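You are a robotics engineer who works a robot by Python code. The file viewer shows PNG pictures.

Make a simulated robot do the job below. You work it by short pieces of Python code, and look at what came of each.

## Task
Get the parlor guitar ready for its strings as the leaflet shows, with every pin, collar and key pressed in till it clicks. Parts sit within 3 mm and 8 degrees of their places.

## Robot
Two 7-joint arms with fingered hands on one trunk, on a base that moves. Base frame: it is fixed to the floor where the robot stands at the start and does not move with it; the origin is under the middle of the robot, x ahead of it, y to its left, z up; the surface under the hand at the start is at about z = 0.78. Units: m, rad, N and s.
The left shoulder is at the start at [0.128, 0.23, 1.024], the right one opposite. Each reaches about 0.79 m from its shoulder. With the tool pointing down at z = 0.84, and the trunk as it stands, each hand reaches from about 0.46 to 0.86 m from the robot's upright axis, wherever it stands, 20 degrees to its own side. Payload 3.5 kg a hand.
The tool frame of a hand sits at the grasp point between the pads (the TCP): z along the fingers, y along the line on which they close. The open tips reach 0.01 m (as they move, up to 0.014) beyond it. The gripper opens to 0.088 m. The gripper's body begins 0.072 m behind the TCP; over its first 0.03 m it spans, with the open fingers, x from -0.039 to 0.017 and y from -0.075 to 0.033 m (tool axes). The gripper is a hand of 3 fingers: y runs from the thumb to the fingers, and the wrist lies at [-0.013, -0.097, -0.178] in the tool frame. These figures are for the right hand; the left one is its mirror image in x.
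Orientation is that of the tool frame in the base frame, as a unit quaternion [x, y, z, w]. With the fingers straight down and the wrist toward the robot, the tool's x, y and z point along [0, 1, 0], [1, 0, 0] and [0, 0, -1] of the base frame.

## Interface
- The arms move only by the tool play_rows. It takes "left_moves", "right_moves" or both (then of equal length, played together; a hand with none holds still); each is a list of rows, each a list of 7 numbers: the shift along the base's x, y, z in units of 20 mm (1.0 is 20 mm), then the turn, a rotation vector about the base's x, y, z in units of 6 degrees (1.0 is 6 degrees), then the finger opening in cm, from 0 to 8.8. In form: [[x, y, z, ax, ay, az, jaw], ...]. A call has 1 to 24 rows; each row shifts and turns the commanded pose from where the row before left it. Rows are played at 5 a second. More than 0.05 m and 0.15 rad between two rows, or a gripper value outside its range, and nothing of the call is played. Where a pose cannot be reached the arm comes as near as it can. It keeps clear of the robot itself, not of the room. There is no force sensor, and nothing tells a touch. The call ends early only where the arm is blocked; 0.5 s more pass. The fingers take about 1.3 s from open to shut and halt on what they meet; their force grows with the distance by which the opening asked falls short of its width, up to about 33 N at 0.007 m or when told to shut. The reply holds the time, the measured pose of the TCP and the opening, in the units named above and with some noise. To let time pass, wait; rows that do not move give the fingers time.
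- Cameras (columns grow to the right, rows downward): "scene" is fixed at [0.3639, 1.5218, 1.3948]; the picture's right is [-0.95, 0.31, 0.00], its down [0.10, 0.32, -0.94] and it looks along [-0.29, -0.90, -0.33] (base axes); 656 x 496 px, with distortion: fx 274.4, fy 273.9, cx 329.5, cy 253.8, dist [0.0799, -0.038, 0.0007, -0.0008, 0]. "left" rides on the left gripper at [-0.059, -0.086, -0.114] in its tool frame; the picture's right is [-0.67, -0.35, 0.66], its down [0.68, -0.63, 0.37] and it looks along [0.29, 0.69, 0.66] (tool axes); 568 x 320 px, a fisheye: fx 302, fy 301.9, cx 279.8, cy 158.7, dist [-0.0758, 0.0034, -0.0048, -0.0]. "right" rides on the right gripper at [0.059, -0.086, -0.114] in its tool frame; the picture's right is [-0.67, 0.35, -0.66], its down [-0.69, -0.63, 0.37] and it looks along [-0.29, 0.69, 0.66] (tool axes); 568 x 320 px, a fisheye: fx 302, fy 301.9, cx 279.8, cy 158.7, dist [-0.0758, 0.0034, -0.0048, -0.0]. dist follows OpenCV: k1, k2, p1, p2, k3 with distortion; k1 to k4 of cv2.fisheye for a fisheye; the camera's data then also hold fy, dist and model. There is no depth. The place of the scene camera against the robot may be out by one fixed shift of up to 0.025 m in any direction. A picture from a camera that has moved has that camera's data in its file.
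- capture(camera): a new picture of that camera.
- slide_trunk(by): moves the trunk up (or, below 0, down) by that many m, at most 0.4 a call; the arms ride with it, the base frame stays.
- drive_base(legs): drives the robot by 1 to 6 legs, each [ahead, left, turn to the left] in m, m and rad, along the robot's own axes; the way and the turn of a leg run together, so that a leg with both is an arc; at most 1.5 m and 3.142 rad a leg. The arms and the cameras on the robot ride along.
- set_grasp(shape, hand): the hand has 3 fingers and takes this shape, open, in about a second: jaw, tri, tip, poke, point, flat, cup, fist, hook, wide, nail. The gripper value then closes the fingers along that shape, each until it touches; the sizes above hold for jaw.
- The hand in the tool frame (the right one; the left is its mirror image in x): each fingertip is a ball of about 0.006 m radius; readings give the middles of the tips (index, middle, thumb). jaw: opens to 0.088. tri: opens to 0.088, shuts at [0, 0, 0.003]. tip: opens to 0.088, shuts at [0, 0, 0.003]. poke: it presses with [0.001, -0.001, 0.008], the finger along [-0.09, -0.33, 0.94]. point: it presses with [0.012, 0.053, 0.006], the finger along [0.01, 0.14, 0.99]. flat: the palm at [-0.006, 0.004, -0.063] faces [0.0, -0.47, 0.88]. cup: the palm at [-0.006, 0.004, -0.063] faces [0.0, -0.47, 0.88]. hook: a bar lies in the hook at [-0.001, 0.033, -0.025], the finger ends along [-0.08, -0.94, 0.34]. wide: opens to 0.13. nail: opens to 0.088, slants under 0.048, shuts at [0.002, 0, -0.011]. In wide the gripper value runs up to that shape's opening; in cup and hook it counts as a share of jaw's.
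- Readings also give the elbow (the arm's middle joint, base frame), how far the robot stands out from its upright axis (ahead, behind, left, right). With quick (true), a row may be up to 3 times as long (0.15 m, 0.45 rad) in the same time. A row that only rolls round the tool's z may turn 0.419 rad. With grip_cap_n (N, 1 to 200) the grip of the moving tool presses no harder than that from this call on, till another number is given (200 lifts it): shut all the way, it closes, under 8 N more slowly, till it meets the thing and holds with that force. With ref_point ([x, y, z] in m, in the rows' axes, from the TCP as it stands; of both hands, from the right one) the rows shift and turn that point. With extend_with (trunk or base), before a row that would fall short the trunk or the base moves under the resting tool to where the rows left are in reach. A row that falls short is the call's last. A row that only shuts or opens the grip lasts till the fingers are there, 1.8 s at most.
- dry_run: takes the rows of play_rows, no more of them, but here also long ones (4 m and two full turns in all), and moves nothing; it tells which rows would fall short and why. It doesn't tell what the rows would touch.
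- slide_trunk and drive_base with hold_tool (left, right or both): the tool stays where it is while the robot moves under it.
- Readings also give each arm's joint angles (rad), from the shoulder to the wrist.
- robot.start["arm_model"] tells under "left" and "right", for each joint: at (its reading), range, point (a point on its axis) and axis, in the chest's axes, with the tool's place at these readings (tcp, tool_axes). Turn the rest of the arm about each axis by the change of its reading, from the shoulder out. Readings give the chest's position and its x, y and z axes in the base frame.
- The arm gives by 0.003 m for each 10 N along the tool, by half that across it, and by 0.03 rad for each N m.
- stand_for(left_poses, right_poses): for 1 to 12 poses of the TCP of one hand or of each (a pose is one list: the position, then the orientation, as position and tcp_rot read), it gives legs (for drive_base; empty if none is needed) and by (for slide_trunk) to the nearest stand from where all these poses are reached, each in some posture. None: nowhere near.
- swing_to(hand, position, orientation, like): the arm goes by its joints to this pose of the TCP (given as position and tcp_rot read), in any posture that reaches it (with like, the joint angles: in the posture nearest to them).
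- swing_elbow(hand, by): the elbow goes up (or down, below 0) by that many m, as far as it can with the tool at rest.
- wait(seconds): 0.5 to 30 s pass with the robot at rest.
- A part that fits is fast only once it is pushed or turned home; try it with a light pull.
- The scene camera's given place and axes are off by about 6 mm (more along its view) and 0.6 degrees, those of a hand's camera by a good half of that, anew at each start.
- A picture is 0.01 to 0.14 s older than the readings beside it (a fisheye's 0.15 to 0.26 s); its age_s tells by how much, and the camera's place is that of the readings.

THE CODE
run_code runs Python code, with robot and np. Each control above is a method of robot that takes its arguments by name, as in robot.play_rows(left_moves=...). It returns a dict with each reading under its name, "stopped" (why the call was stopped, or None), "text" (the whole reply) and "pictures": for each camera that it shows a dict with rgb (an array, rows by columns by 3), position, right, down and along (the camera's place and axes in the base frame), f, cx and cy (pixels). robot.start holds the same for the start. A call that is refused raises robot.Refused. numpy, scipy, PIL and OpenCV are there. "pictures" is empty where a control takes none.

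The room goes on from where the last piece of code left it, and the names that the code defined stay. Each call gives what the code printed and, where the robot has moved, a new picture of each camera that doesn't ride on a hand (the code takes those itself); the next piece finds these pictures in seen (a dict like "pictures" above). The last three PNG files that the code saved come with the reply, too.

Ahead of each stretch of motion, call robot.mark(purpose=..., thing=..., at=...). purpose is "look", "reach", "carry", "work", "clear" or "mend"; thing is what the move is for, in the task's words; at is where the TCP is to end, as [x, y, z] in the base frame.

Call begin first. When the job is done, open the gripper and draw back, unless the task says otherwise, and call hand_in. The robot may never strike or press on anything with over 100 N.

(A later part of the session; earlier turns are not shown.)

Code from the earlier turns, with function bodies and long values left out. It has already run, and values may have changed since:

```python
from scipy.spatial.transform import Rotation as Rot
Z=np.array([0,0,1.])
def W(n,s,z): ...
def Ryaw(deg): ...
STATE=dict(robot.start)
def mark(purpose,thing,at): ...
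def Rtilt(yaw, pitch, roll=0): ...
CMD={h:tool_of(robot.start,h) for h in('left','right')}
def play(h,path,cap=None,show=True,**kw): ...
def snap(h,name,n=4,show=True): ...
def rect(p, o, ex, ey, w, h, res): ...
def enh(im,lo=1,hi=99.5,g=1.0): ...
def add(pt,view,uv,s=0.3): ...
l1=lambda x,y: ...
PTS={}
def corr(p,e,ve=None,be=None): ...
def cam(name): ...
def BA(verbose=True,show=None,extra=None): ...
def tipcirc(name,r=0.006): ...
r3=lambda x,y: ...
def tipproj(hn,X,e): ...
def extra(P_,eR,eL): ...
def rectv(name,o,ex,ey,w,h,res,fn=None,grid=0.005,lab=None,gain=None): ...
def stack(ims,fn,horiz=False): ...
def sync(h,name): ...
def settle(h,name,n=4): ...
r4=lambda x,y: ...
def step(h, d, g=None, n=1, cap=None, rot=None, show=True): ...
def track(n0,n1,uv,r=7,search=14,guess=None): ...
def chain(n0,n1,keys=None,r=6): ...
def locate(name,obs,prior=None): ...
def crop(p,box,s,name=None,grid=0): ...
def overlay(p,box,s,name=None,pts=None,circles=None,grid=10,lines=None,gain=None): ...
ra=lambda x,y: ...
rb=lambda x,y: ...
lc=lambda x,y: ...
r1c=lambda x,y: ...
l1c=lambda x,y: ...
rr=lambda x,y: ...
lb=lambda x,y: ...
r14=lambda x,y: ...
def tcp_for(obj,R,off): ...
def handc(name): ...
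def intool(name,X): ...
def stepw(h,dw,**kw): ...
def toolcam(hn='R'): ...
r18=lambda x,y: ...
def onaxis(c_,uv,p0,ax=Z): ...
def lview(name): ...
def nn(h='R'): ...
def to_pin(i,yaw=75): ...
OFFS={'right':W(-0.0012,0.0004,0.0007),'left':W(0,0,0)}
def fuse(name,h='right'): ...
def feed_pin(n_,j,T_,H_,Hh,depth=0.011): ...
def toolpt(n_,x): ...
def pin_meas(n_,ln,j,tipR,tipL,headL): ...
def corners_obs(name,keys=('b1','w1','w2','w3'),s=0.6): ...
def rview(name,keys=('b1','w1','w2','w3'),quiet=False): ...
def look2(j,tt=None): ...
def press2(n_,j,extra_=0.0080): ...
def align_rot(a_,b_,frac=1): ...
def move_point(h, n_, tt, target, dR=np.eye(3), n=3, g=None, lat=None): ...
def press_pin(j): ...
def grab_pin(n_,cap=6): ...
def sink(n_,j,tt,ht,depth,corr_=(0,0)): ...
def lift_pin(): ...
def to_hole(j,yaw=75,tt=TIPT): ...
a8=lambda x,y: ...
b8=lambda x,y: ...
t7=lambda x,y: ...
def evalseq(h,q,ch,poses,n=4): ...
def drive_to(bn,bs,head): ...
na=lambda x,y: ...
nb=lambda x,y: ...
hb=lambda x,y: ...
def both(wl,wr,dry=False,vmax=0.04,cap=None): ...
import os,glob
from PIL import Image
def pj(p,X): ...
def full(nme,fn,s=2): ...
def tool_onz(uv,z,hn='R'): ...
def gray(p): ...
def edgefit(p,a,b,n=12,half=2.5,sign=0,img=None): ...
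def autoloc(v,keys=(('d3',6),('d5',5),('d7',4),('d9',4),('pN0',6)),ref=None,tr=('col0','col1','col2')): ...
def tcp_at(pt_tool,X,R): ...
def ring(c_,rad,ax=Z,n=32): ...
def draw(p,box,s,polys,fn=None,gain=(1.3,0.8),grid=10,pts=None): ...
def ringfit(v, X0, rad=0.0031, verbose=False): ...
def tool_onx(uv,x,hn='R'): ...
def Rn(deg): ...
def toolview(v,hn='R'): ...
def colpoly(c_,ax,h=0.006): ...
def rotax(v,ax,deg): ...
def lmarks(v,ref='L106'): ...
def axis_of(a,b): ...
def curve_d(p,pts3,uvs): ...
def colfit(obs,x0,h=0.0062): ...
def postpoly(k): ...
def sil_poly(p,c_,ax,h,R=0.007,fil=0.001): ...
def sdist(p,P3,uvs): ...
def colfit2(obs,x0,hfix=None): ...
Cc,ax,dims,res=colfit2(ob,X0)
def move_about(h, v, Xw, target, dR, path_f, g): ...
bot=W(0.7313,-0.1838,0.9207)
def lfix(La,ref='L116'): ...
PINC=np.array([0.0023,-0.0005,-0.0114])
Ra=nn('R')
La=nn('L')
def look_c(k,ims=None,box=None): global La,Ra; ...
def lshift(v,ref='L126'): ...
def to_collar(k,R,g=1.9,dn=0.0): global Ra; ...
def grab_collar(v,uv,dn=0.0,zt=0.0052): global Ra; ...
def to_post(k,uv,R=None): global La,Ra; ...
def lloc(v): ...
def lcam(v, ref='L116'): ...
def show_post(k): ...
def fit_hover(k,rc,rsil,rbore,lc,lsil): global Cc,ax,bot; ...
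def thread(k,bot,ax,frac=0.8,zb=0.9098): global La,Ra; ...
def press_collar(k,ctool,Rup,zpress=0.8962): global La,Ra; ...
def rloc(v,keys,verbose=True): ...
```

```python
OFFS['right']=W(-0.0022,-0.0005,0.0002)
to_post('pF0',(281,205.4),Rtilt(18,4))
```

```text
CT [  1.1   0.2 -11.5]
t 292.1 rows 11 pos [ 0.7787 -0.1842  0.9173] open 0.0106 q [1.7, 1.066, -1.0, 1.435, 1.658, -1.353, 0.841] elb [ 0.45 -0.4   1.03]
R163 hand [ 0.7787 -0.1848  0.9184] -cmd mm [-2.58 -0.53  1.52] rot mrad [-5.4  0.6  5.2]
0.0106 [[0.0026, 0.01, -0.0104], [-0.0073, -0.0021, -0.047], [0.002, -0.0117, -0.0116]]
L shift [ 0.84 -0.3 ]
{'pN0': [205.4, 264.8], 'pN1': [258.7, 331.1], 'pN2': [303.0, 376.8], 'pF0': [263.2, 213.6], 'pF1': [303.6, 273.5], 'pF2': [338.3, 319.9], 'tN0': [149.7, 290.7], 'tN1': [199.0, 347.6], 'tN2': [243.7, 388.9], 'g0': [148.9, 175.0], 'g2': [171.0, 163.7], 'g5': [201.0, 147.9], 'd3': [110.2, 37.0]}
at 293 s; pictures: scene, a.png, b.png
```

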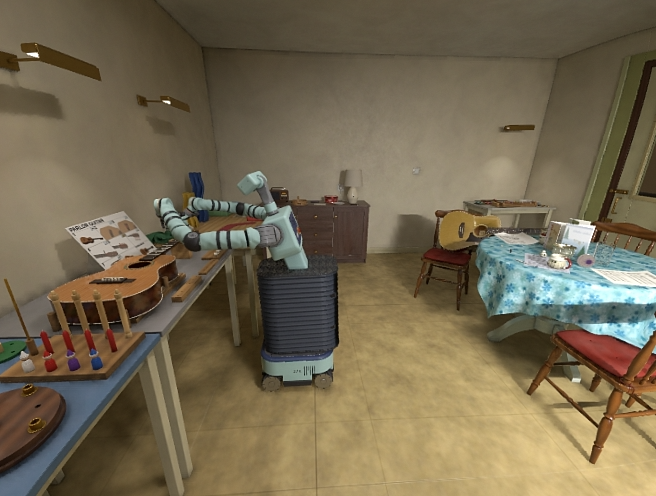

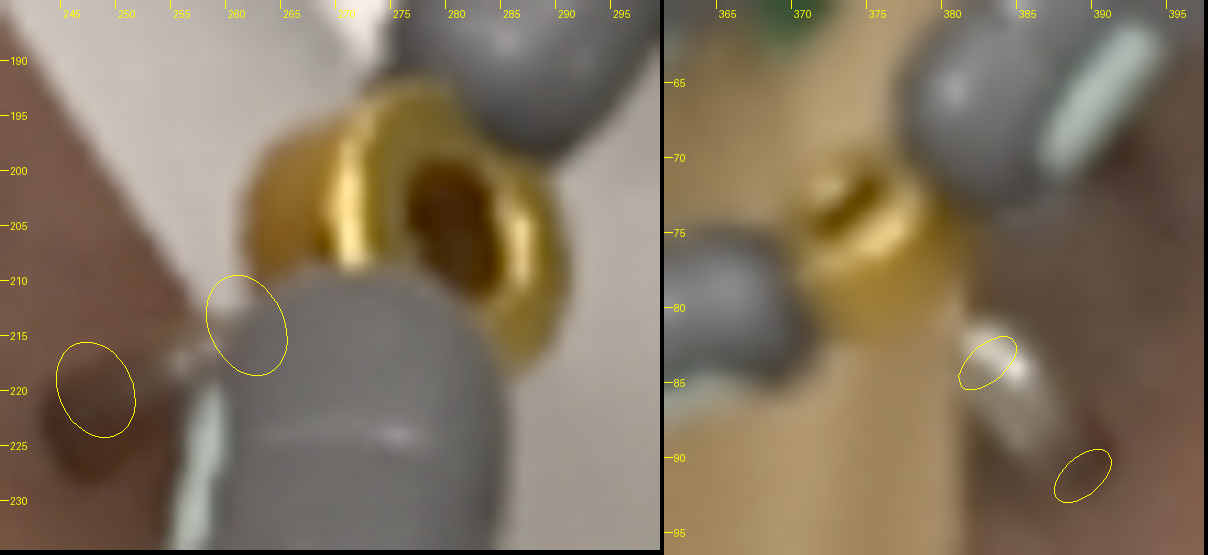

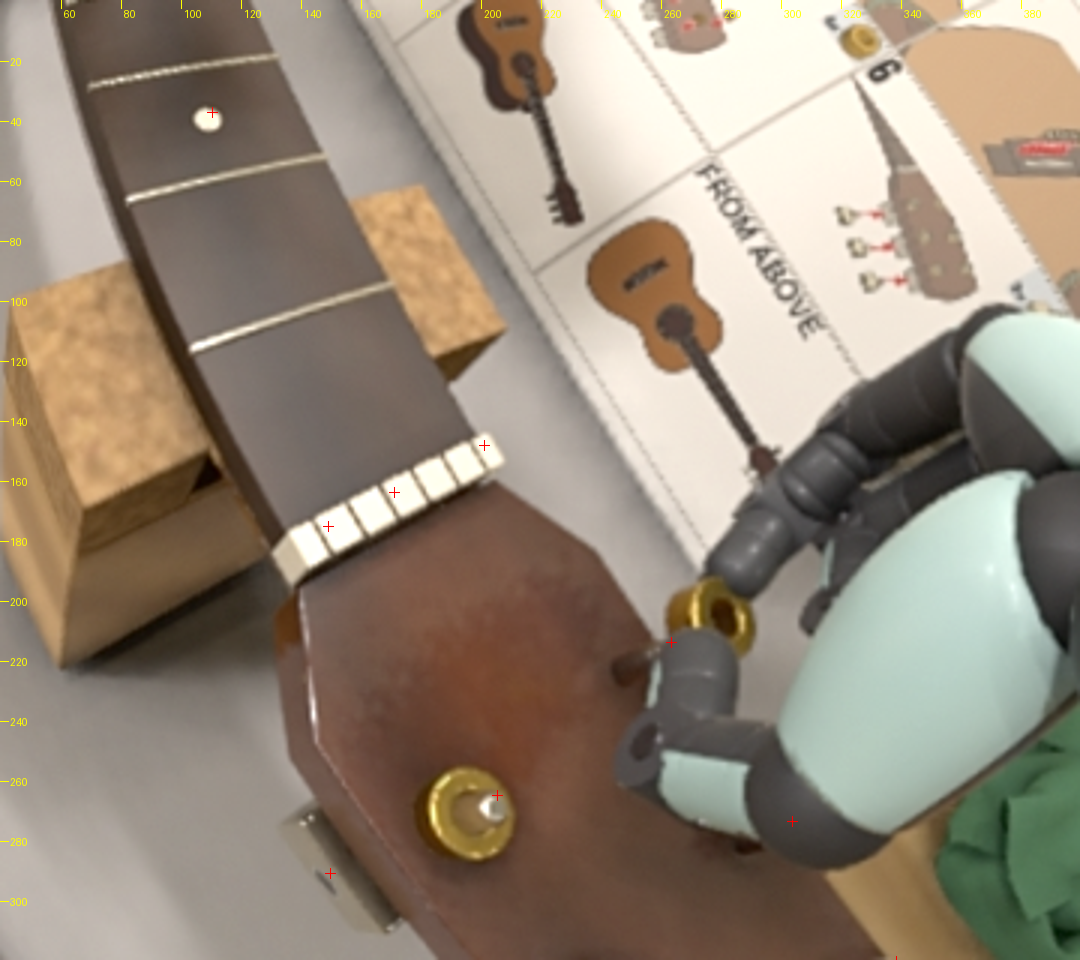

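```python
r=cam(Ra)
i1=overlay(r,(130,138,215,200),8,None,grid=10); i2=overlay(r,(140,250,220,305),8,None,grid=10,gain=(1.3,0.8))
stack([i1,i2],'a.png',horiz=True)
```

```text
at 293 s; pictures: a.png
```

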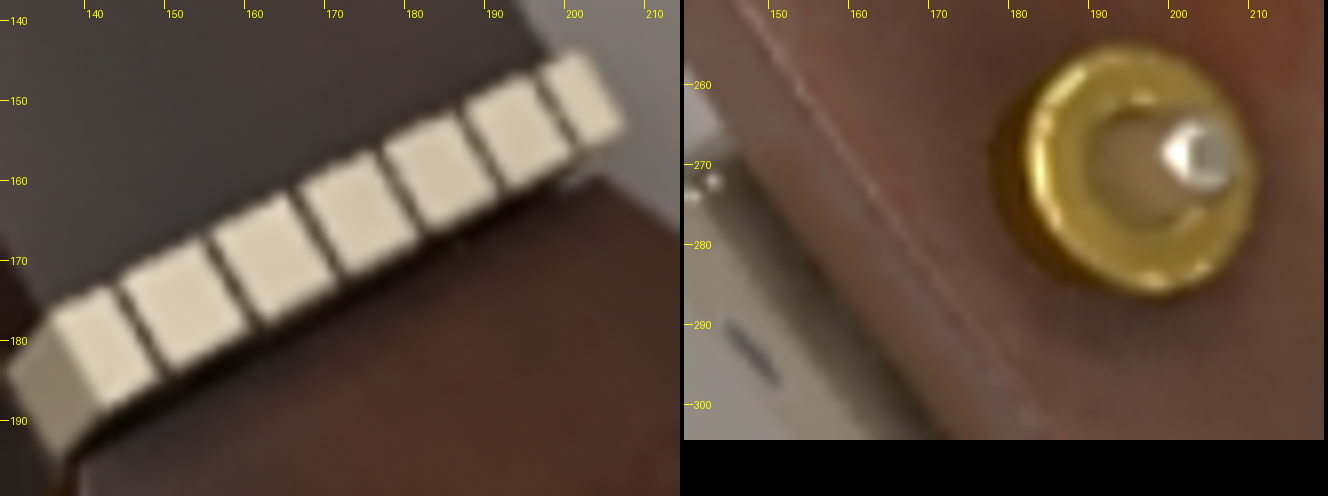

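```python
for i,uv in enumerate([(146.9,178.6),(158.3,172.7),(169.3,167),(179.7,161.5),(189.7,156.2),(199.1,151.1)]): add('g%d'%i,Ra,uv,0.4)
add('pN0',Ra,(204,269),0.5); add('tN0',Ra,(148,293.5),0.4)
rloc(Ra,['d3'])
fit_hover('pF0',(280.7,205.4),[(261.5,206),(262.7,199.5),(266,196),(271,193.7),(277,191.5),(291.5,209),(290,215),(287,218.7)],[(276.3,203.5),(285,207.5),(279,198.7),(283,212)],(373.8,73),[(381.5,77.5),(379.5,80.3),(375.5,82.5),(372,81),(370,74.5),(374,69.7)])
```

```text
{'d3': [-1.4, 2.5]}
tcp [ 0.7801 -0.1837  0.9184] true-cmd [-1.2  0.6  1.5]
top [ 0.7775 -0.1823  0.9315] axis [-0.039  0.005 -0.999] [6.8 3.2 7.2] maxres 1.0 tool [  2.1  -1.1 -13.2]
bottom [ 0.7773 -0.1823  0.925 ] post [ 0.7781 -0.184   0.915 ]
at 293 s; pictures: a.png
```

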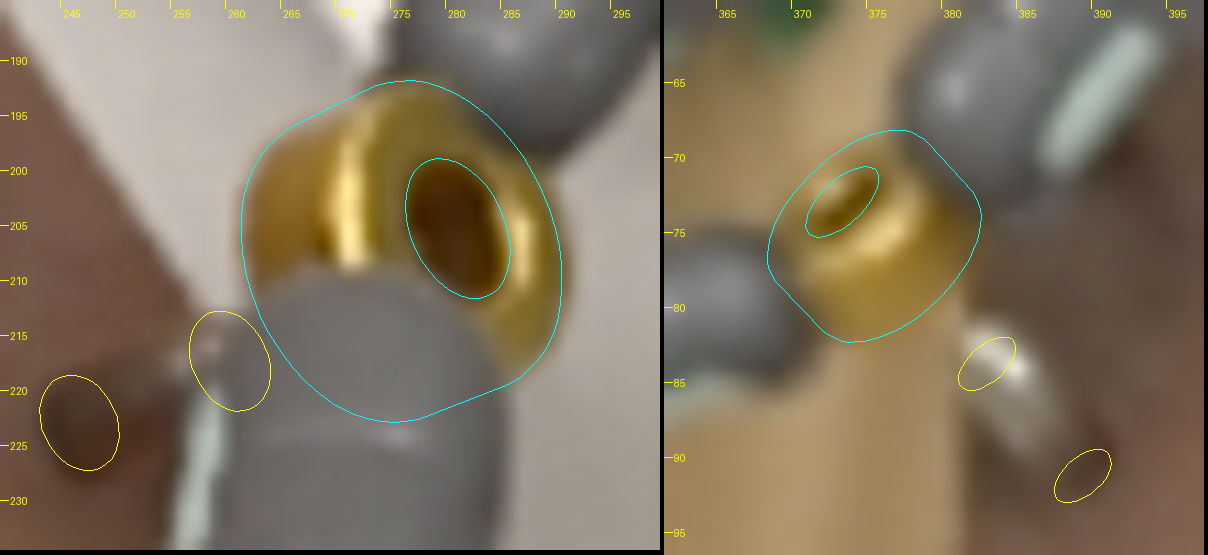

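```python
thread('pF0',bot+W(0.0003,0.0001,-0.0004),ax,frac=0.5)
```

```text
t 294.0 rows 6 pos [ 0.7798 -0.186   0.9021] open 0.0085 q [1.66, 1.077, -0.998, 1.468, 1.599, -1.302, 0.848] elb [ 0.45 -0.4   1.02]
R165 hand [ 0.7809 -0.1878  0.9038] -cmd mm [-1.14 -1.69  1.72] rot mrad [-2.8  1.2  4.7]
0.0085 [[0.0029, 0.0092, -0.0107], [-0.0075, -0.0017, -0.0478], [0.0016, -0.0119, -0.0108]]
at 295 s; pictures: scene, a.png
```

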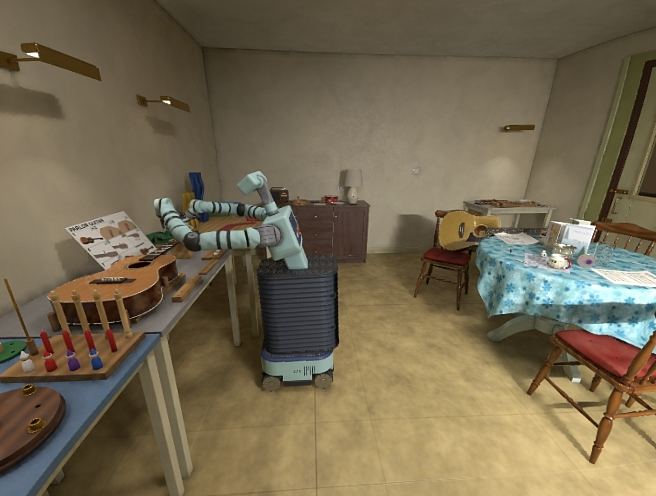

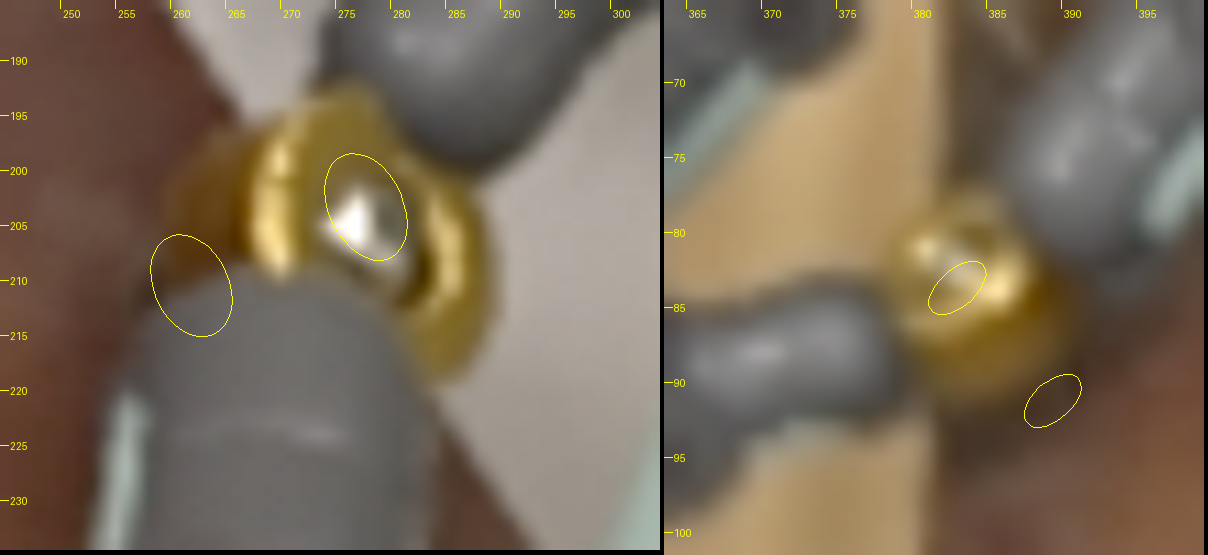

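```python
def press_collar(k,uv,Rup,zoff=0.0):
    global Ra,La
    p0,R0_=CMD['right']; ctool=tool_onz(uv,-0.012); print('post in tool',np.round(ctool*1000,1))
    zpress=0.8950-zoff
    mark('work','collar',np.r_[p0[:2],0.903])
    play('right',[(p0,R0_,1.7)],cap=200,show=False)
    Xw=toolpt(Ra,PINC); tgt=toolpt(Ra,ctool); tgt[2]=Xw[2]+0.0018
    path=move_about('right',Ra,Xw,tgt,Rup@R0_.T,[(1,1)],1.7)
    p1,R1_,_=path[-1]; pp=np.r_[p1[:2],zpress]
    path+= [(p1,R1_,0.6)]
    play('right',path,show=False)
    play('right',[(p1+(pp-p1)*f,R1_,0.6) for f in (0.3,0.6,0.85,1,1)])
    a0=look_c(k)
    pu=np.r_[p1[:2],0.9037-zoff]; pg=np.r_[p1[:2],0.8968-zoff]
    play('right',[(pu,R1_,0.6),(pu,R1_,1.8),(pg,R1_,1.8)],show=False)
    play('right',[(pg,R1_,0.0)],cap=4)
    Rg=nn('R'); snap('right',Rg,show=False); 
    step('right',(0,0,0.0045),n=2)
    a2=look_c(k)
    a1=draw(cam(Rg),(245,185,305,235),9,[],gain=(1.5,0.7),grid=5)
    stack([stack([a0,a1],'t.png',horiz=True) or Image.open('t.png').copy(),a2],'a.png'); os.remove('t.png')
press_collar('pF0',(279.3,204.9),Ryaw(18),zoff=0.0012)
```

```text
post in tool [  2.4  -0.7 -12. ]
t 299.2 rows 5 pos [ 0.7793 -0.187   0.9005] open 0.0076 q [1.691, 1.038, -1.014, 1.384, 1.691, -1.381, 0.82] elb [ 0.46 -0.39  1.02]
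R167 hand [ 0.779  -0.1869  0.9023] -cmd mm [-1.79 -0.61  8.5 ] rot mrad [ 2.9 -7.8  6.2]
0.0077 [[0.0035, 0.0062, -0.0133], [-0.0072, -0.0022, -0.0491], [0.0028, -0.0082, -0.0144]] z read 0.9027 cmd 0.8938
t 302.6 rows 1 pos [ 0.7792 -0.1863  0.8947] open 0.011 q [1.686, 1.04, -1.016, 1.393, 1.686, -1.381, 0.826] elb [ 0.46 -0.39  1.02]
t 303.5 rows 2 pos [ 0.7789 -0.1885  0.9003] open 0.0099 q [1.693, 1.042, -1.014, 1.393, 1.695, -1.391, 0.826] elb [ 0.46 -0.39  1.03]
R170 hand [ 0.7788 -0.1876  0.9017] -cmd mm [-1.98 -1.31  1.64] rot mrad [-3.6 -3.3  4.9]
0.0083 [[0.0026, 0.0099, -0.0097], [-0.0061, -0.0017, -0.0464], [0.0027, -0.0109, -0.0124]] z read 0.9008 cmd 0.9001
at 304 s; pictures: scene, a.png
```

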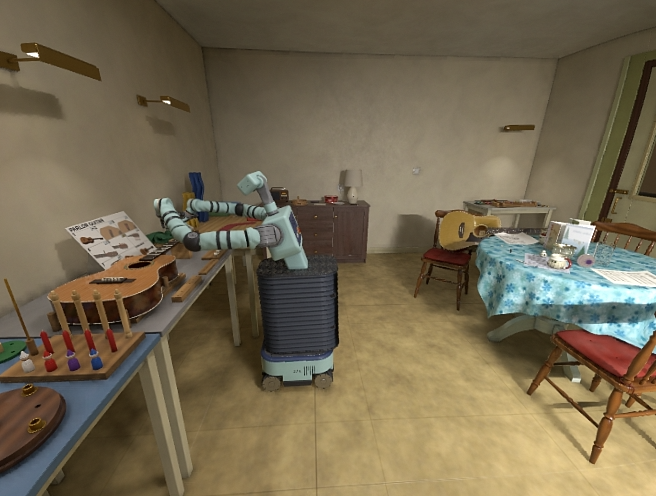

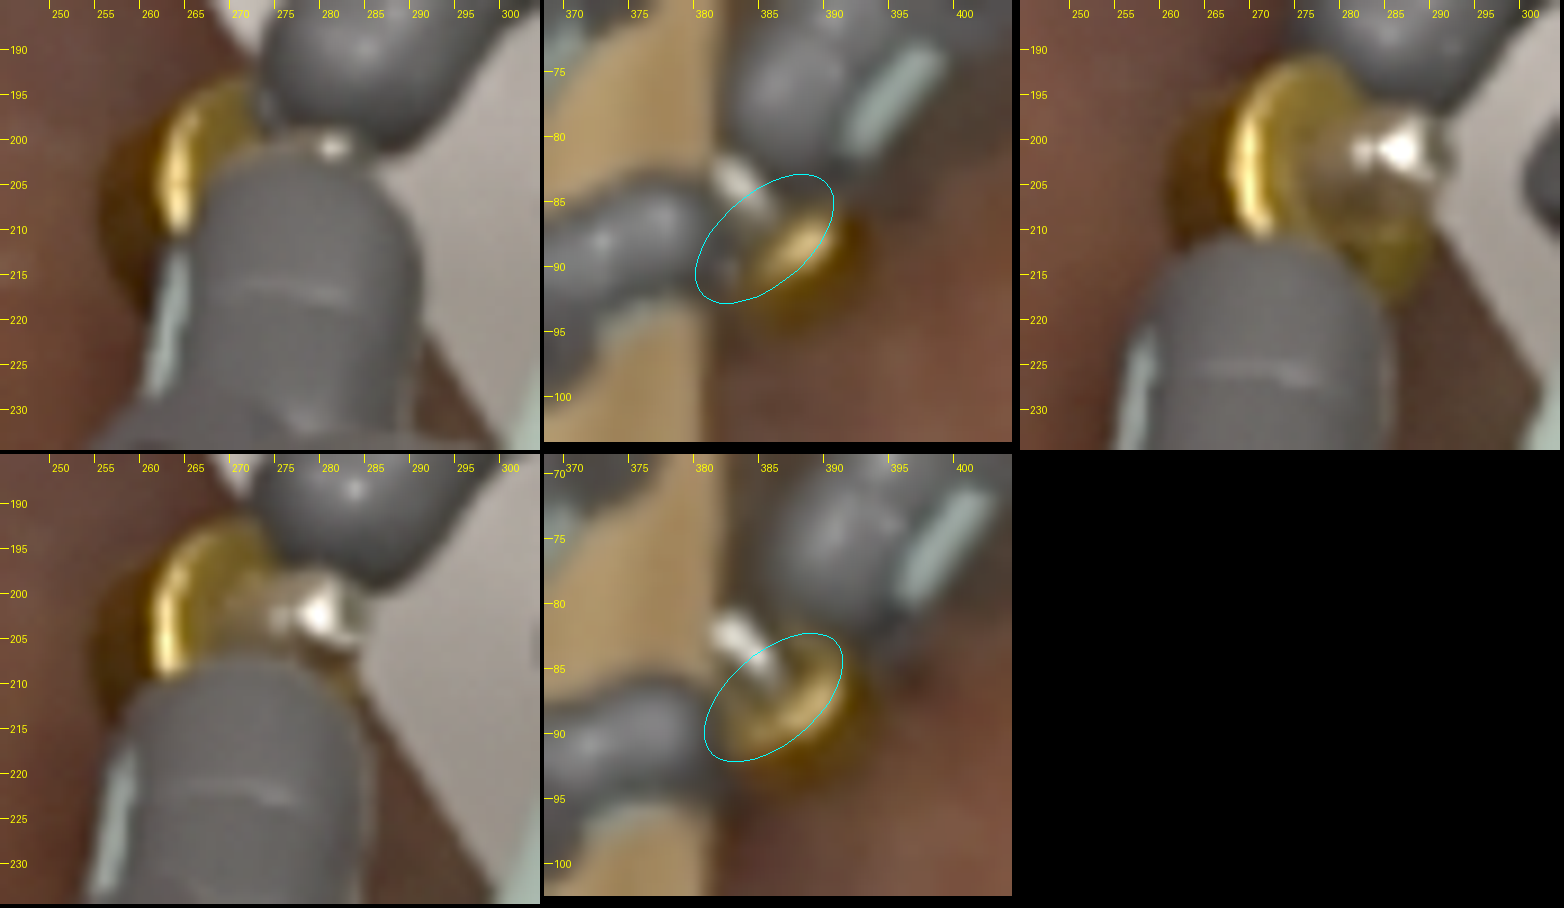

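```python
OFFS['right']=W(-0.003,0.0,0.0012)
to_collar('col4',Rn(-4)@Ryaw(0),1.9)
```

```text
t 307.2 rows 9 pos [ 0.5586 -0.2526  0.8257] open 0.019 q [1.449, 1.618, -1.117, 2.433, 1.407, -1.499, 1.745] elb [ 0.32 -0.5   1.06]
R172 hand [ 0.5588 -0.2532  0.8266] -cmd mm [-1.97 -0.44  1.28] rot mrad [-8.6  1.   6. ]
pred [235.825  218.1025] 0.019 [[0.002, 0.0159, -0.0087], [-0.0063, -0.0031, -0.0399], [0.0002, -0.0149, -0.0118]]
at 308 s; pictures: scene, a.png, b.png
```

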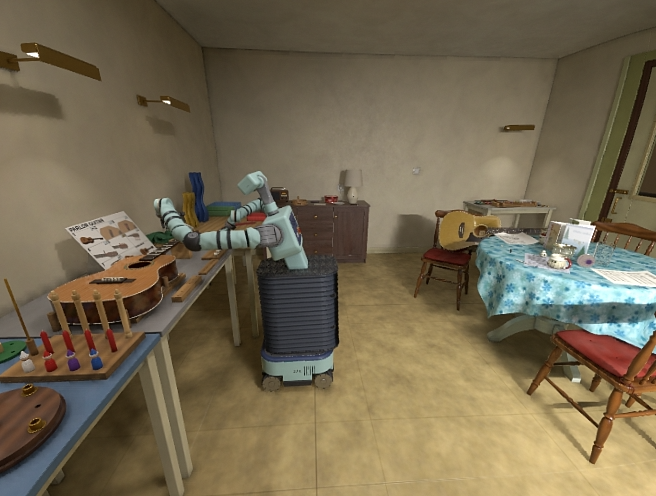

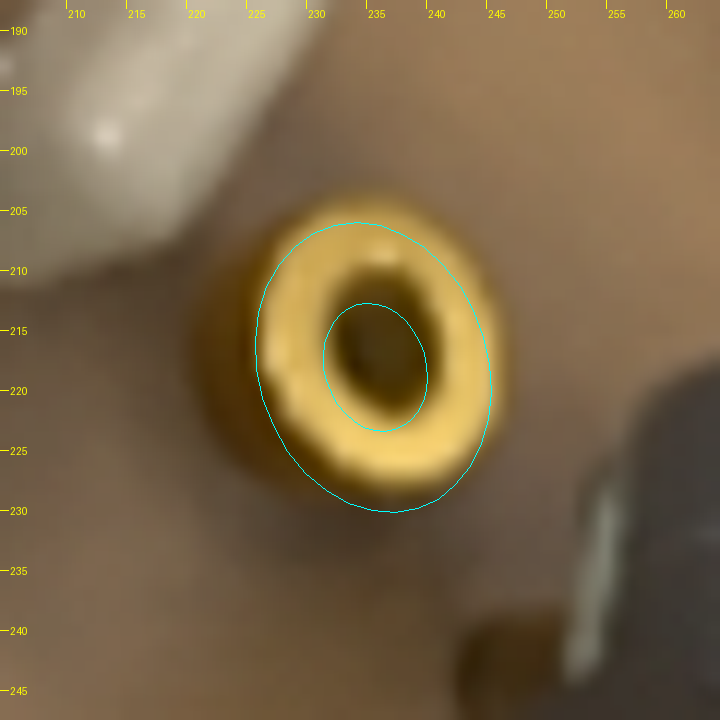

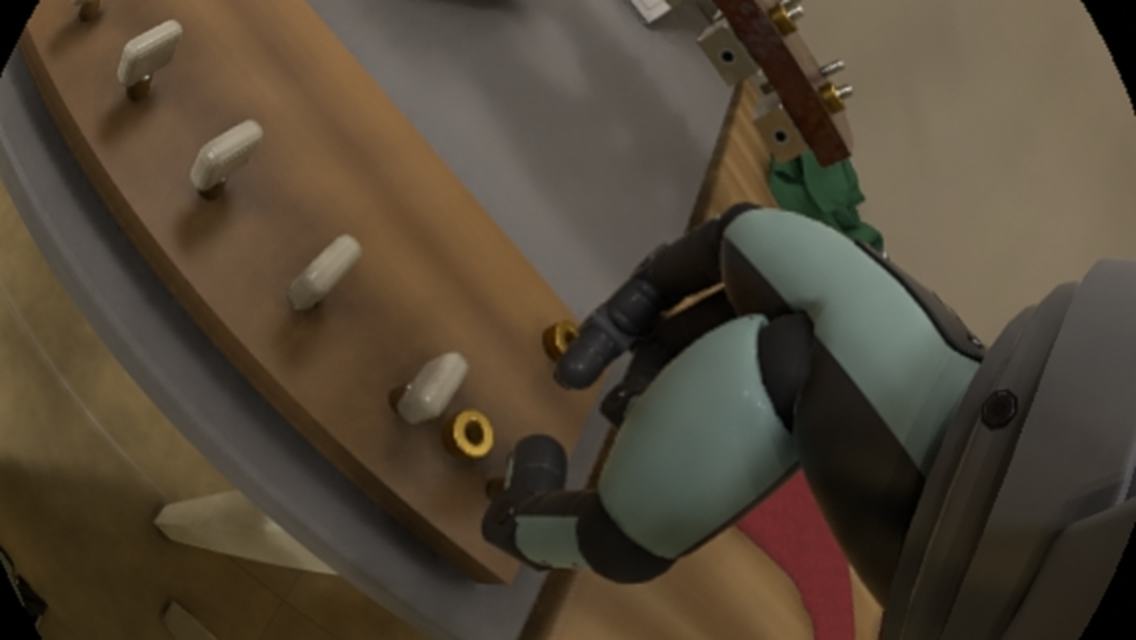

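```python
add('col4',Ra,(236.7,216),0.4)
rloc(Ra,['tN1','tN2'])
grab_collar(Ra,(236.7,216),dn=0.0002,zt=0.0054)
```

```text
{'tN1': [-0.4, -1.7], 'tN2': [-0.2, -1.6]}
tcp [ 0.558  -0.2537  0.826 ] true-cmd [-2.7 -0.9  0.7]
tcp [ 0.558  -0.2537  0.826 ] true-cmd [-2.7 -0.9  0.7] collar [ 0.5577 -0.25    0.8038]
t 308.9 rows 4 pos [ 0.5594 -0.2534  0.7911] open 0.0189 q [1.421, 1.581, -1.21, 2.424, 1.267, -1.456, 1.787] elb [ 0.33 -0.5   1.04]
t 310.0 rows 1 pos [ 0.5593 -0.2532  0.7906] open 0.0093 q [1.421, 1.58, -1.21, 2.424, 1.267, -1.456, 1.787] elb [ 0.33 -0.5   1.04]
0.0093 [[0.0035, 0.0093, -0.0106], [-0.0071, -0.0032, -0.0438], [0.0023, -0.0127, -0.0119]]
t 311.0 rows 3 pos [ 0.5591 -0.2523  0.8153] open 0.0083 q [1.473, 1.613, -1.176, 2.435, 1.367, -1.478, 1.761] elb [ 0.33 -0.5   1.05]
R173 hand [ 0.5591 -0.2524  0.8158] -cmd mm [-1.99 -0.14  0.69] rot mrad [-6.6  1.3  5. ]
0.0083 [[0.0027, 0.0097, -0.01], [-0.0065, -0.0032, -0.0481], [0.0027, -0.0122, -0.0117]]
at 312 s; pictures: scene, a.png, b.png
```

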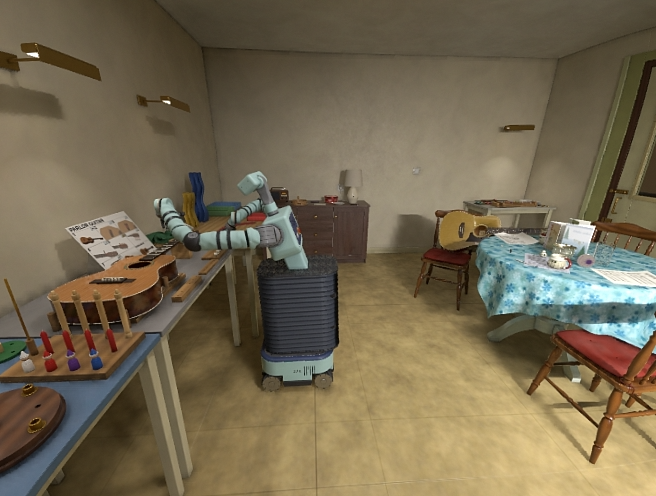

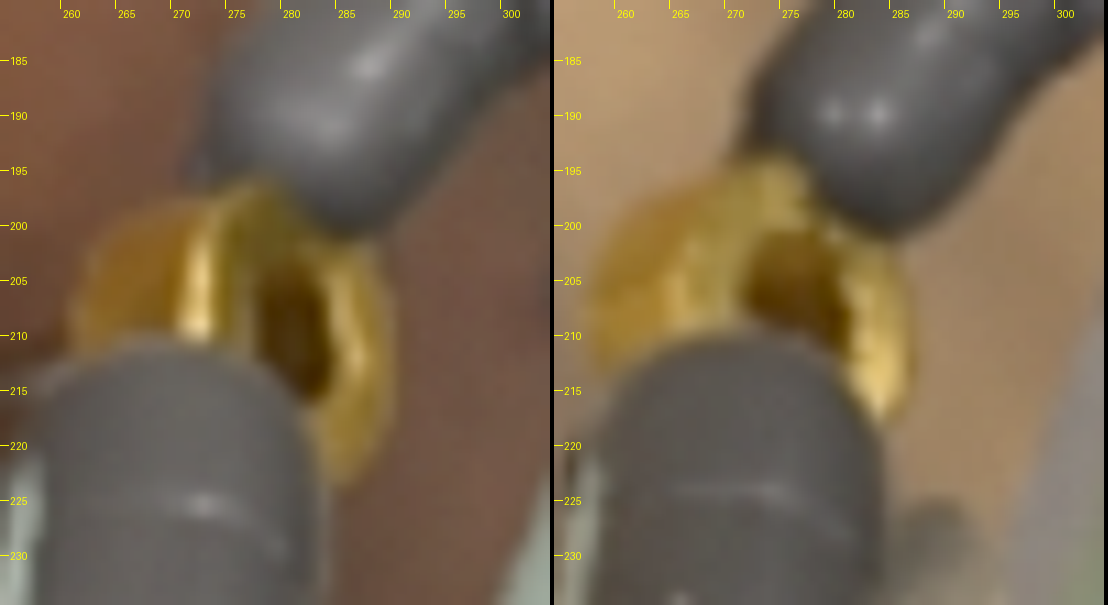

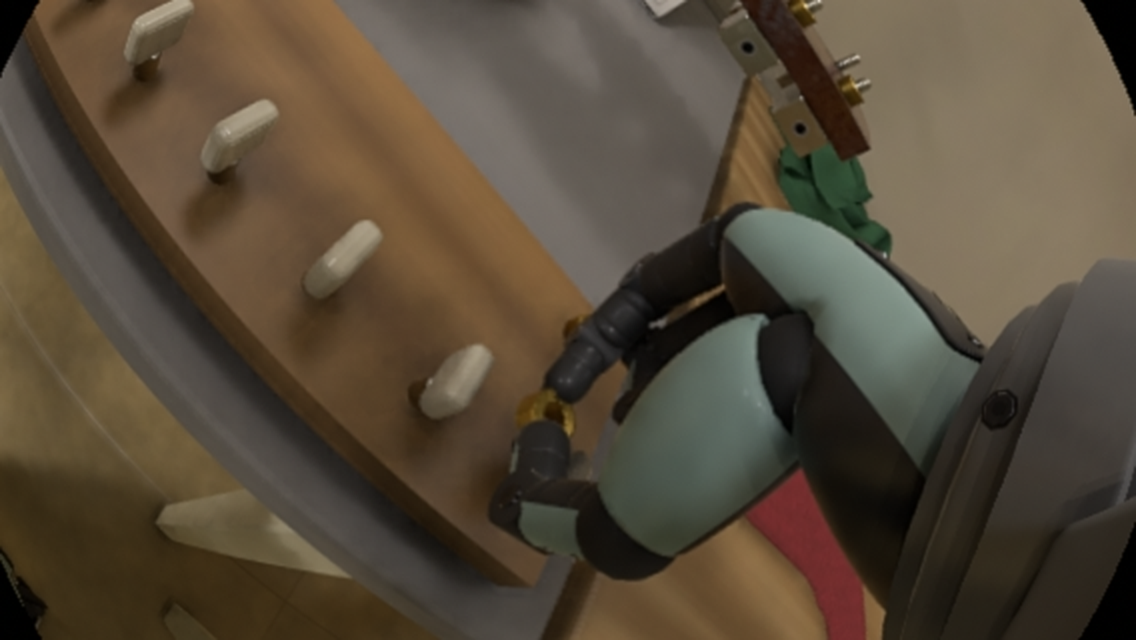

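```python
OFFS['right']=W(-0.0016,0.0,0.0012)
to_post('pF1',(276.3,206.3),Rtilt(18,4))
```

```text
CT [  3.3  -2.2 -11.5]
t 314.2 rows 11 pos [ 0.7814 -0.2276  0.9154] open 0.0067 q [1.676, 1.152, -1.005, 1.421, 1.716, -1.299, 0.728] elb [ 0.44 -0.42  1.03]
R174 hand [ 0.7808 -0.2274  0.9153] -cmd mm [-2.03 -0.49 -0.97] rot mrad [-4.7 -1.8  8.2]
0.0067 [[0.0045, 0.0084, -0.0095], [-0.0065, -0.0032, -0.0481], [0.0022, -0.0138, -0.0108]]
L shift [ 0.83 -0.36]
{'pN0': [146.2, 180.7], 'pN1': [199.9, 264.4], 'pN2': [254.9, 332.9], 'pF0': [216.8, 144.5], 'pF1': [259.6, 212.8], 'pF2': [302.4, 273.7], 'tN0': [98.7, 220.7], 'tN1': [144.7, 290.7], 'tN2': [194.6, 349.0], 'g0': [106.2, 97.8], 'g2': [129.0, 90.9], 'g5': [160.5, 81.5], 'd3': [91.8, -6.6]}
at 315 s; pictures: scene, a.png, b.png
```

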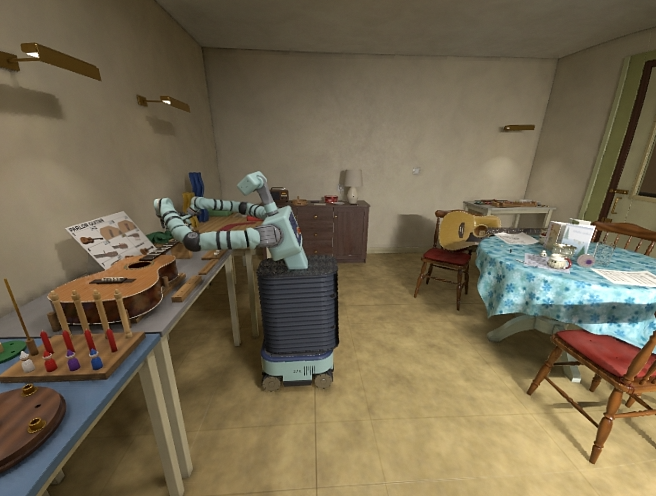

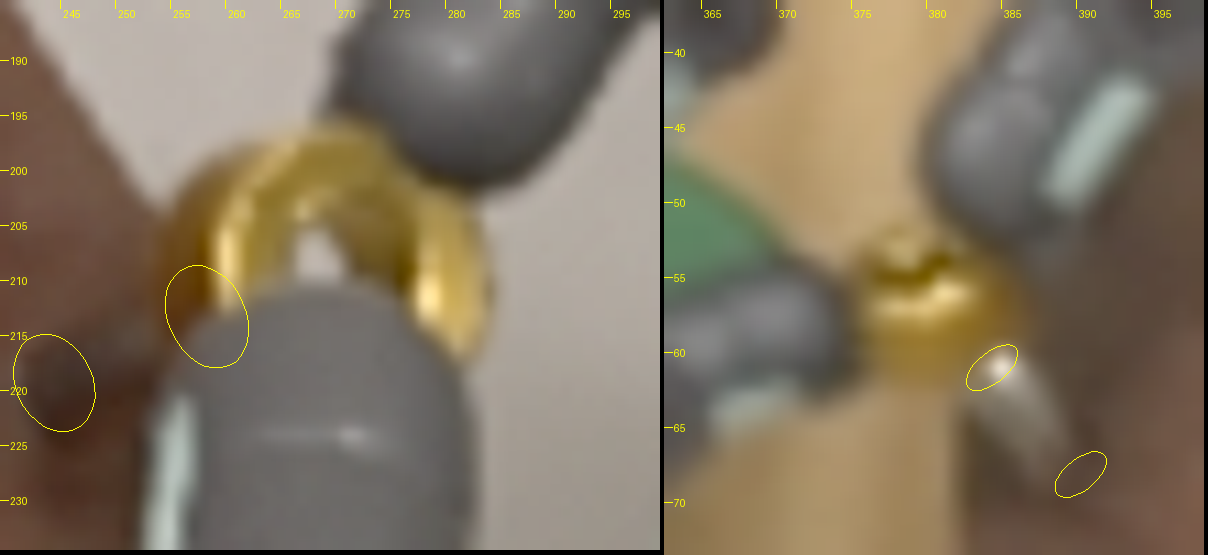

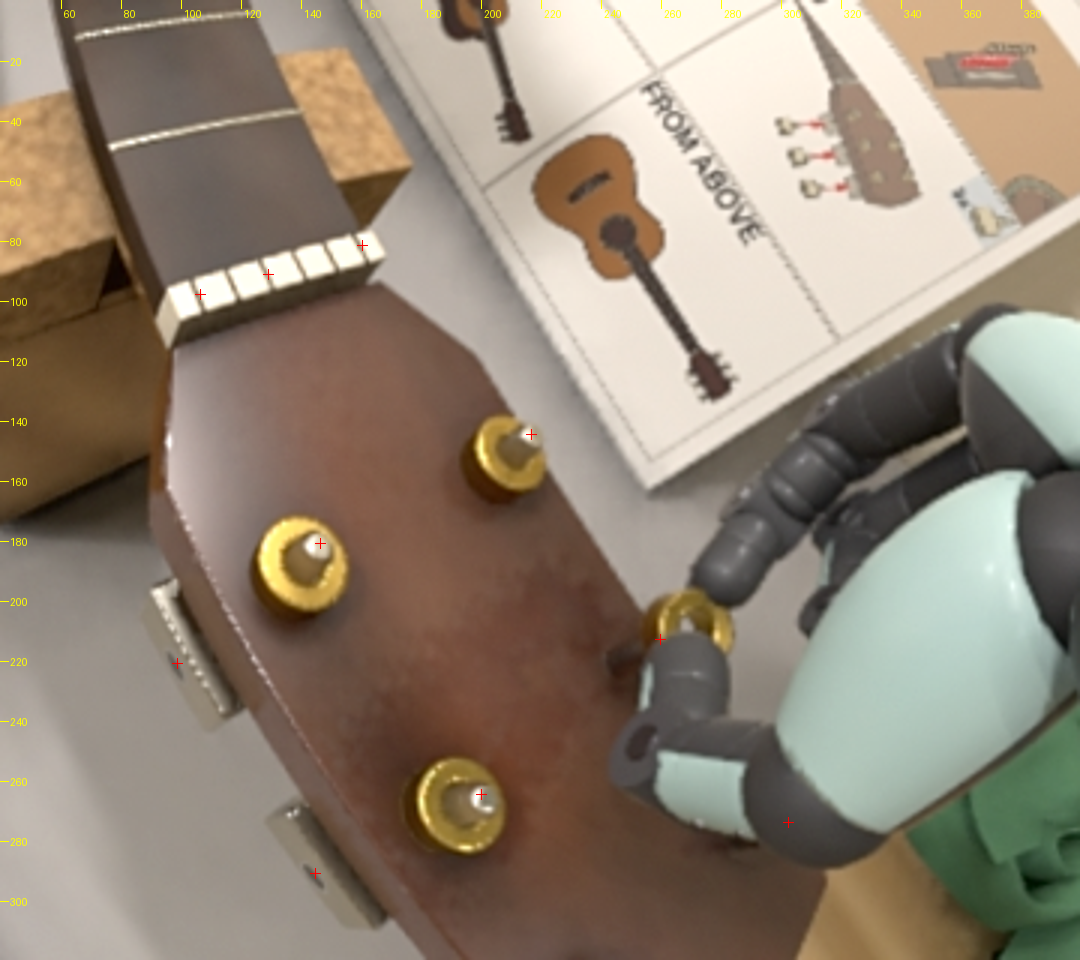

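```python
Rold=Ra
rloc(Ra,['tN0','tN1','pN0','pN1'])
Rn_=nn('R'); snap('right',Rn_,n=2)
i1=draw(toolview(Rold),(245,185,295,230),12,[],gain=(1.5,0.7),grid=5); i2=draw(toolview(Rn_),(245,185,295,230),12,[],gain=(1.5,0.7),grid=5)
stack([i1,i2],'b.png',horiz=True)
fit_hover('pF1',(271.6,208),[(253.5,209),(255,203),(259,199),(264,196.8),(270,195.3),(284.5,209),(284,214),(282,218)],[(265.7,206.5),(277.3,210),(270,201.7),(274.7,203)],(379.3,54.2),[(386.5,57),(384.5,60),(380.5,62),(376.5,61),(375,55),(378.5,51.3)])
```

```text
{'tN0': [-0.7, 0.9], 'tN1': [-0.6, 1.0], 'pN0': [-1.7, 0.0], 'pN1': [-0.7, 0.8]}
tcp [ 0.7819 -0.2274  0.9157] true-cmd [-0.9 -0.4 -0.6]
R176 hand [ 0.7808 -0.2274  0.9153] -cmd mm [-2.03 -0.49 -0.97] rot mrad [-4.7 -1.8  8.2]
top [ 0.7767 -0.2247  0.9252] axis [ 0.196 -0.139 -0.971] [6.8 3.3 7. ] maxres 1.0 tool [ 4.1 -3.5 -9.9]
bottom [ 0.778  -0.2256  0.9189] post [ 0.7773 -0.2248  0.9152]
at 315 s; pictures: b.png, a.png
```

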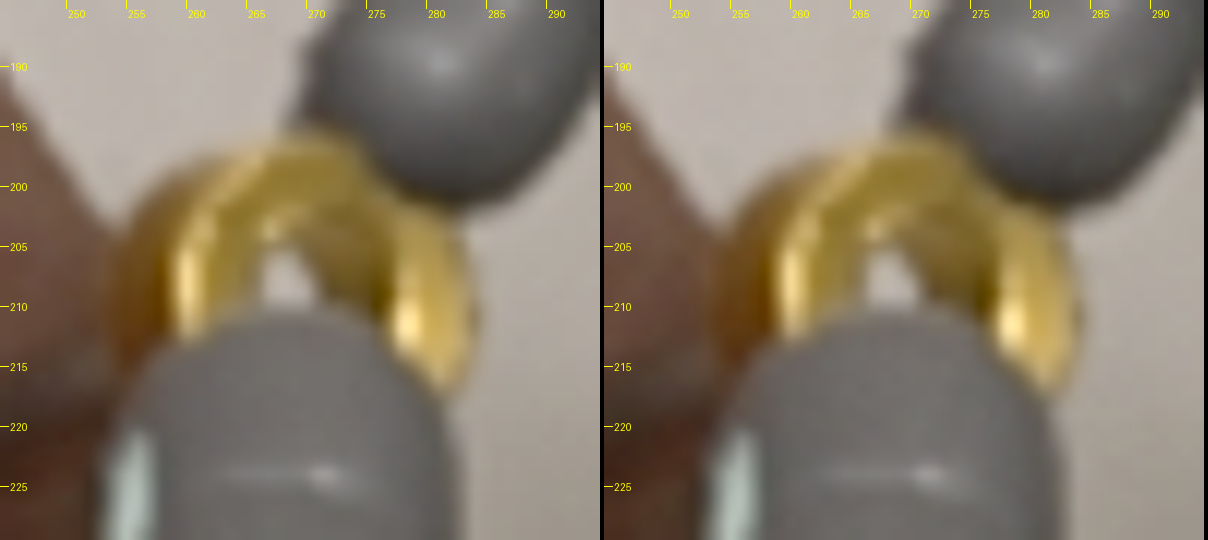

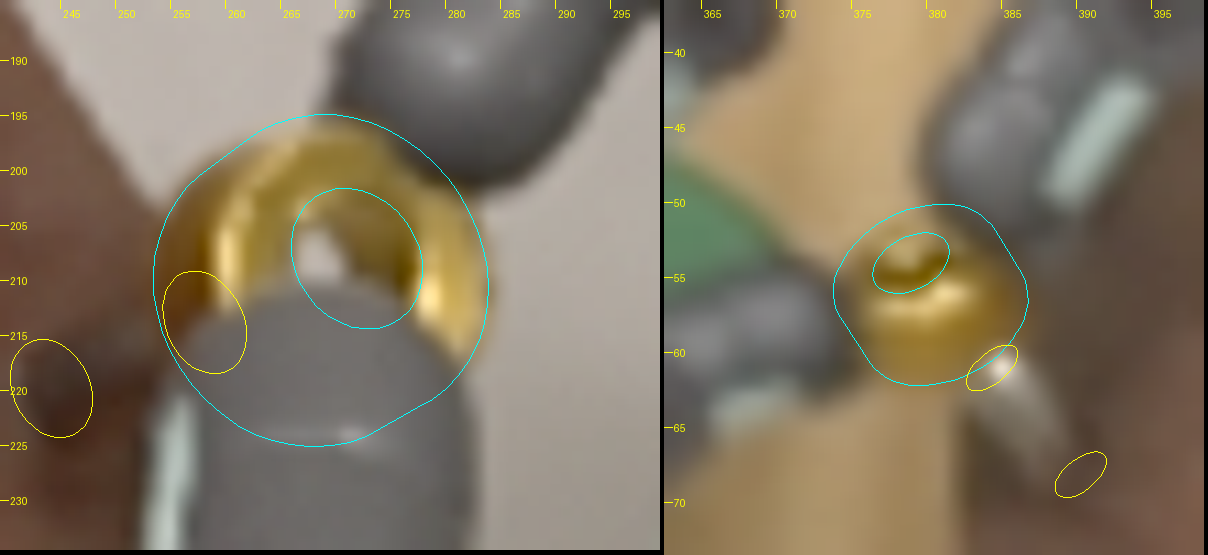

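```python
Ra=Rold
c_=np.cross(ax,-Z); dR=Rot.from_rotvec(c_/np.linalg.norm(c_)*np.arccos(ax@-Z)*0.85).as_matrix()
tgt=W(0.7777,-0.2249,0.9095)
path=move_about('right',Ra,bot,tgt,dR,[(0.6,0.05),(1,0.2),(1,0.45),(1,0.75),(1,1)],0.0)
play('right',path)
k='pF1'
Ra=nn('R'); settle('right',Ra); La=nn('L'); snap('left',La,show=False); fuse(Ra)
print(STATE['right_opening'],STATE['right_fingertips'])
r=cam(Ra); l=lcam(La); u=pj(l,PTS[k]); b=(int(u[0])-18,int(u[1])-18,int(u[0])+18,int(u[1])+19)
i1=draw(r,(240,185,300,235),11,postpoly(k),gain=(1.5,0.7),grid=5)
i2=draw(l,b,15,postpoly(k),gain=(1.5,0.7),grid=5)
stack([i1,i2],'a.png',horiz=True)
```

```text
t 315.9 rows 5 pos [ 0.7789 -0.2261  0.9058] open 0.0082 q [1.684, 1.087, -0.986, 1.229, 1.951, -1.398, 0.648] elb [ 0.45 -0.4   1.03]
R177 hand [ 0.7793 -0.2259  0.9071] -cmd mm [-2.69 -0.19  1.11] rot mrad [-4.1 -1.3  9.1]
0.0081 [[0.003, 0.0086, -0.0113], [-0.0065, -0.0032, -0.0481], [0.0039, -0.0134, -0.0117]]
at 316 s; pictures: scene, a.png
```

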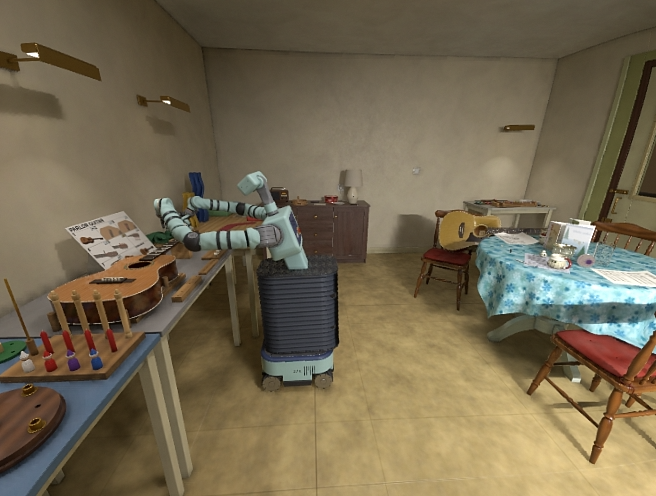

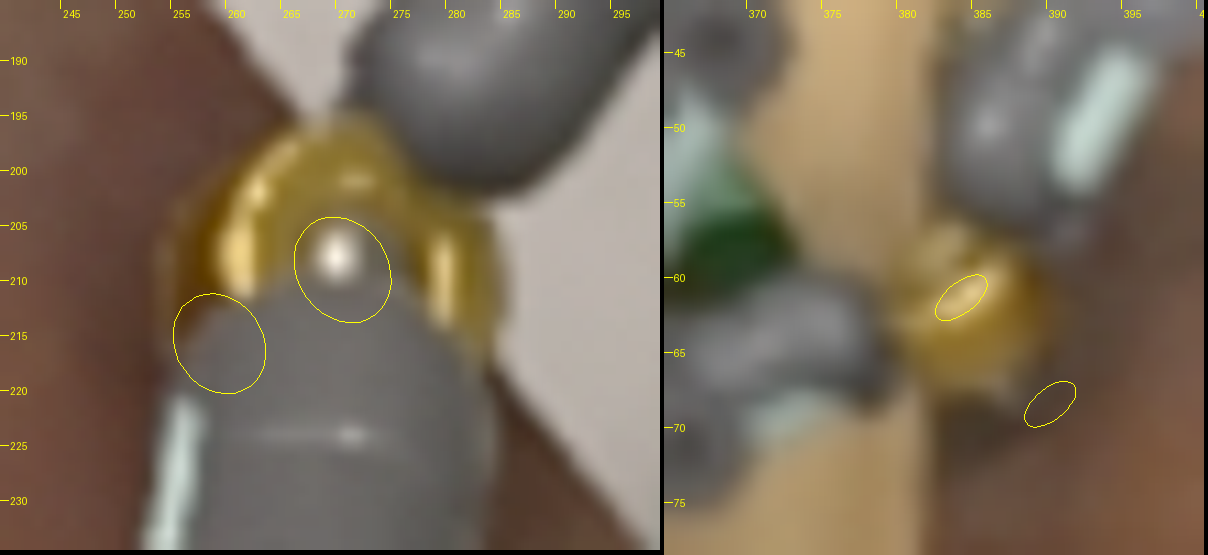

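```python
def press_collar(k,uv,Rup,zoff=0.0,zt=-0.012):
    global Ra,La
    p0,R0_=CMD['right']; ctool=tool_onz(uv,zt); print('post in tool',np.round(ctool*1000,1))
    zpress=0.8950-zoff
    mark('work','collar',np.r_[p0[:2],0.903])
    play('right',[(p0,R0_,1.7)],cap=200,show=False)
    Xw=toolpt(Ra,PINC); tgt=toolpt(Ra,ctool); tgt[2]=0.9178
    ang=np.linalg.norm(Rot.from_matrix(Rup@R0_.T).as_rotvec())
    path=move_about('right',Ra,Xw,tgt,Rup@R0_.T,[(1,1)] if ang<0.13 else [(0.5,0.5),(1,1)],1.7)
    p1,R1_,_=path[-1]; pp=np.r_[p1[:2],zpress]
    path+= [(p1,R1_,0.6)]
    play('right',path,show=False)
    play('right',[(p1+(pp-p1)*f,R1_,0.6) for f in (0.3,0.6,0.85,1,1)])
    a0=look_c(k)
    pu=np.r_[p1[:2],0.9037-zoff]; pg=np.r_[p1[:2],0.8968-zoff]
    play('right',[(pu,R1_,0.6),(pu,R1_,1.8),(pg,R1_,1.8)],show=False)
    play('right',[(pg,R1_,0.0)],cap=4)
    Rg=nn('R'); snap('right',Rg,show=False); 
    step('right',(0,0,0.0045),n=2)
    a2=look_c(k)
    a1=draw(cam(Rg),(245,185,305,235),9,[],gain=(1.5,0.7),grid=5)
    stack([stack([a0,a1],'t.png',horiz=True) or Image.open('t.png').copy(),a2],'a.png'); os.remove('t.png')
press_collar('pF1',(272,208),Ryaw(18),zoff=0.0003,zt=-0.0098)
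```

```text
post in tool [ 4.1 -3.4 -9.8]
t 321.2 rows 5 pos [ 0.7776 -0.2266  0.9014] open 0.0084 q [1.693, 1.127, -1.056, 1.375, 1.761, -1.323, 0.716] elb [ 0.44 -0.41  1.03]
R179 hand [ 0.777  -0.2255  0.901 ] -cmd mm [-2.65  0.89  6.31] rot mrad [-0.3 -4.   5.2]
0.0078 [[0.0034, 0.0086, -0.0133], [-0.0076, -0.0033, -0.0466], [0.0024, -0.0072, -0.0137]] z read 0.9004 cmd 0.8947
t 324.3 rows 1 pos [ 0.7783 -0.2278  0.8979] open 0.0126 q [1.688, 1.129, -1.056, 1.381, 1.758, -1.323, 0.717] elb [ 0.44 -0.41  1.03]
t 325.0 rows 2 pos [ 0.7789 -0.2274  0.9009] open 0.0101 q [1.695, 1.127, -1.054, 1.375, 1.766, -1.332, 0.717] elb [ 0.44 -0.41  1.03]
R182 hand [ 0.778  -0.2274  0.9021] -cmd mm [-1.62 -0.95  1.08] rot mrad [-1.5  0.6  5.1]
0.0084 [[0.0029, 0.0101, -0.0102], [-0.0066, -0.0015, -0.0461], [0.0016, -0.0118, -0.0122]] z read 0.9014 cmd 0.901
at 326 s; pictures: scene, a.png
```

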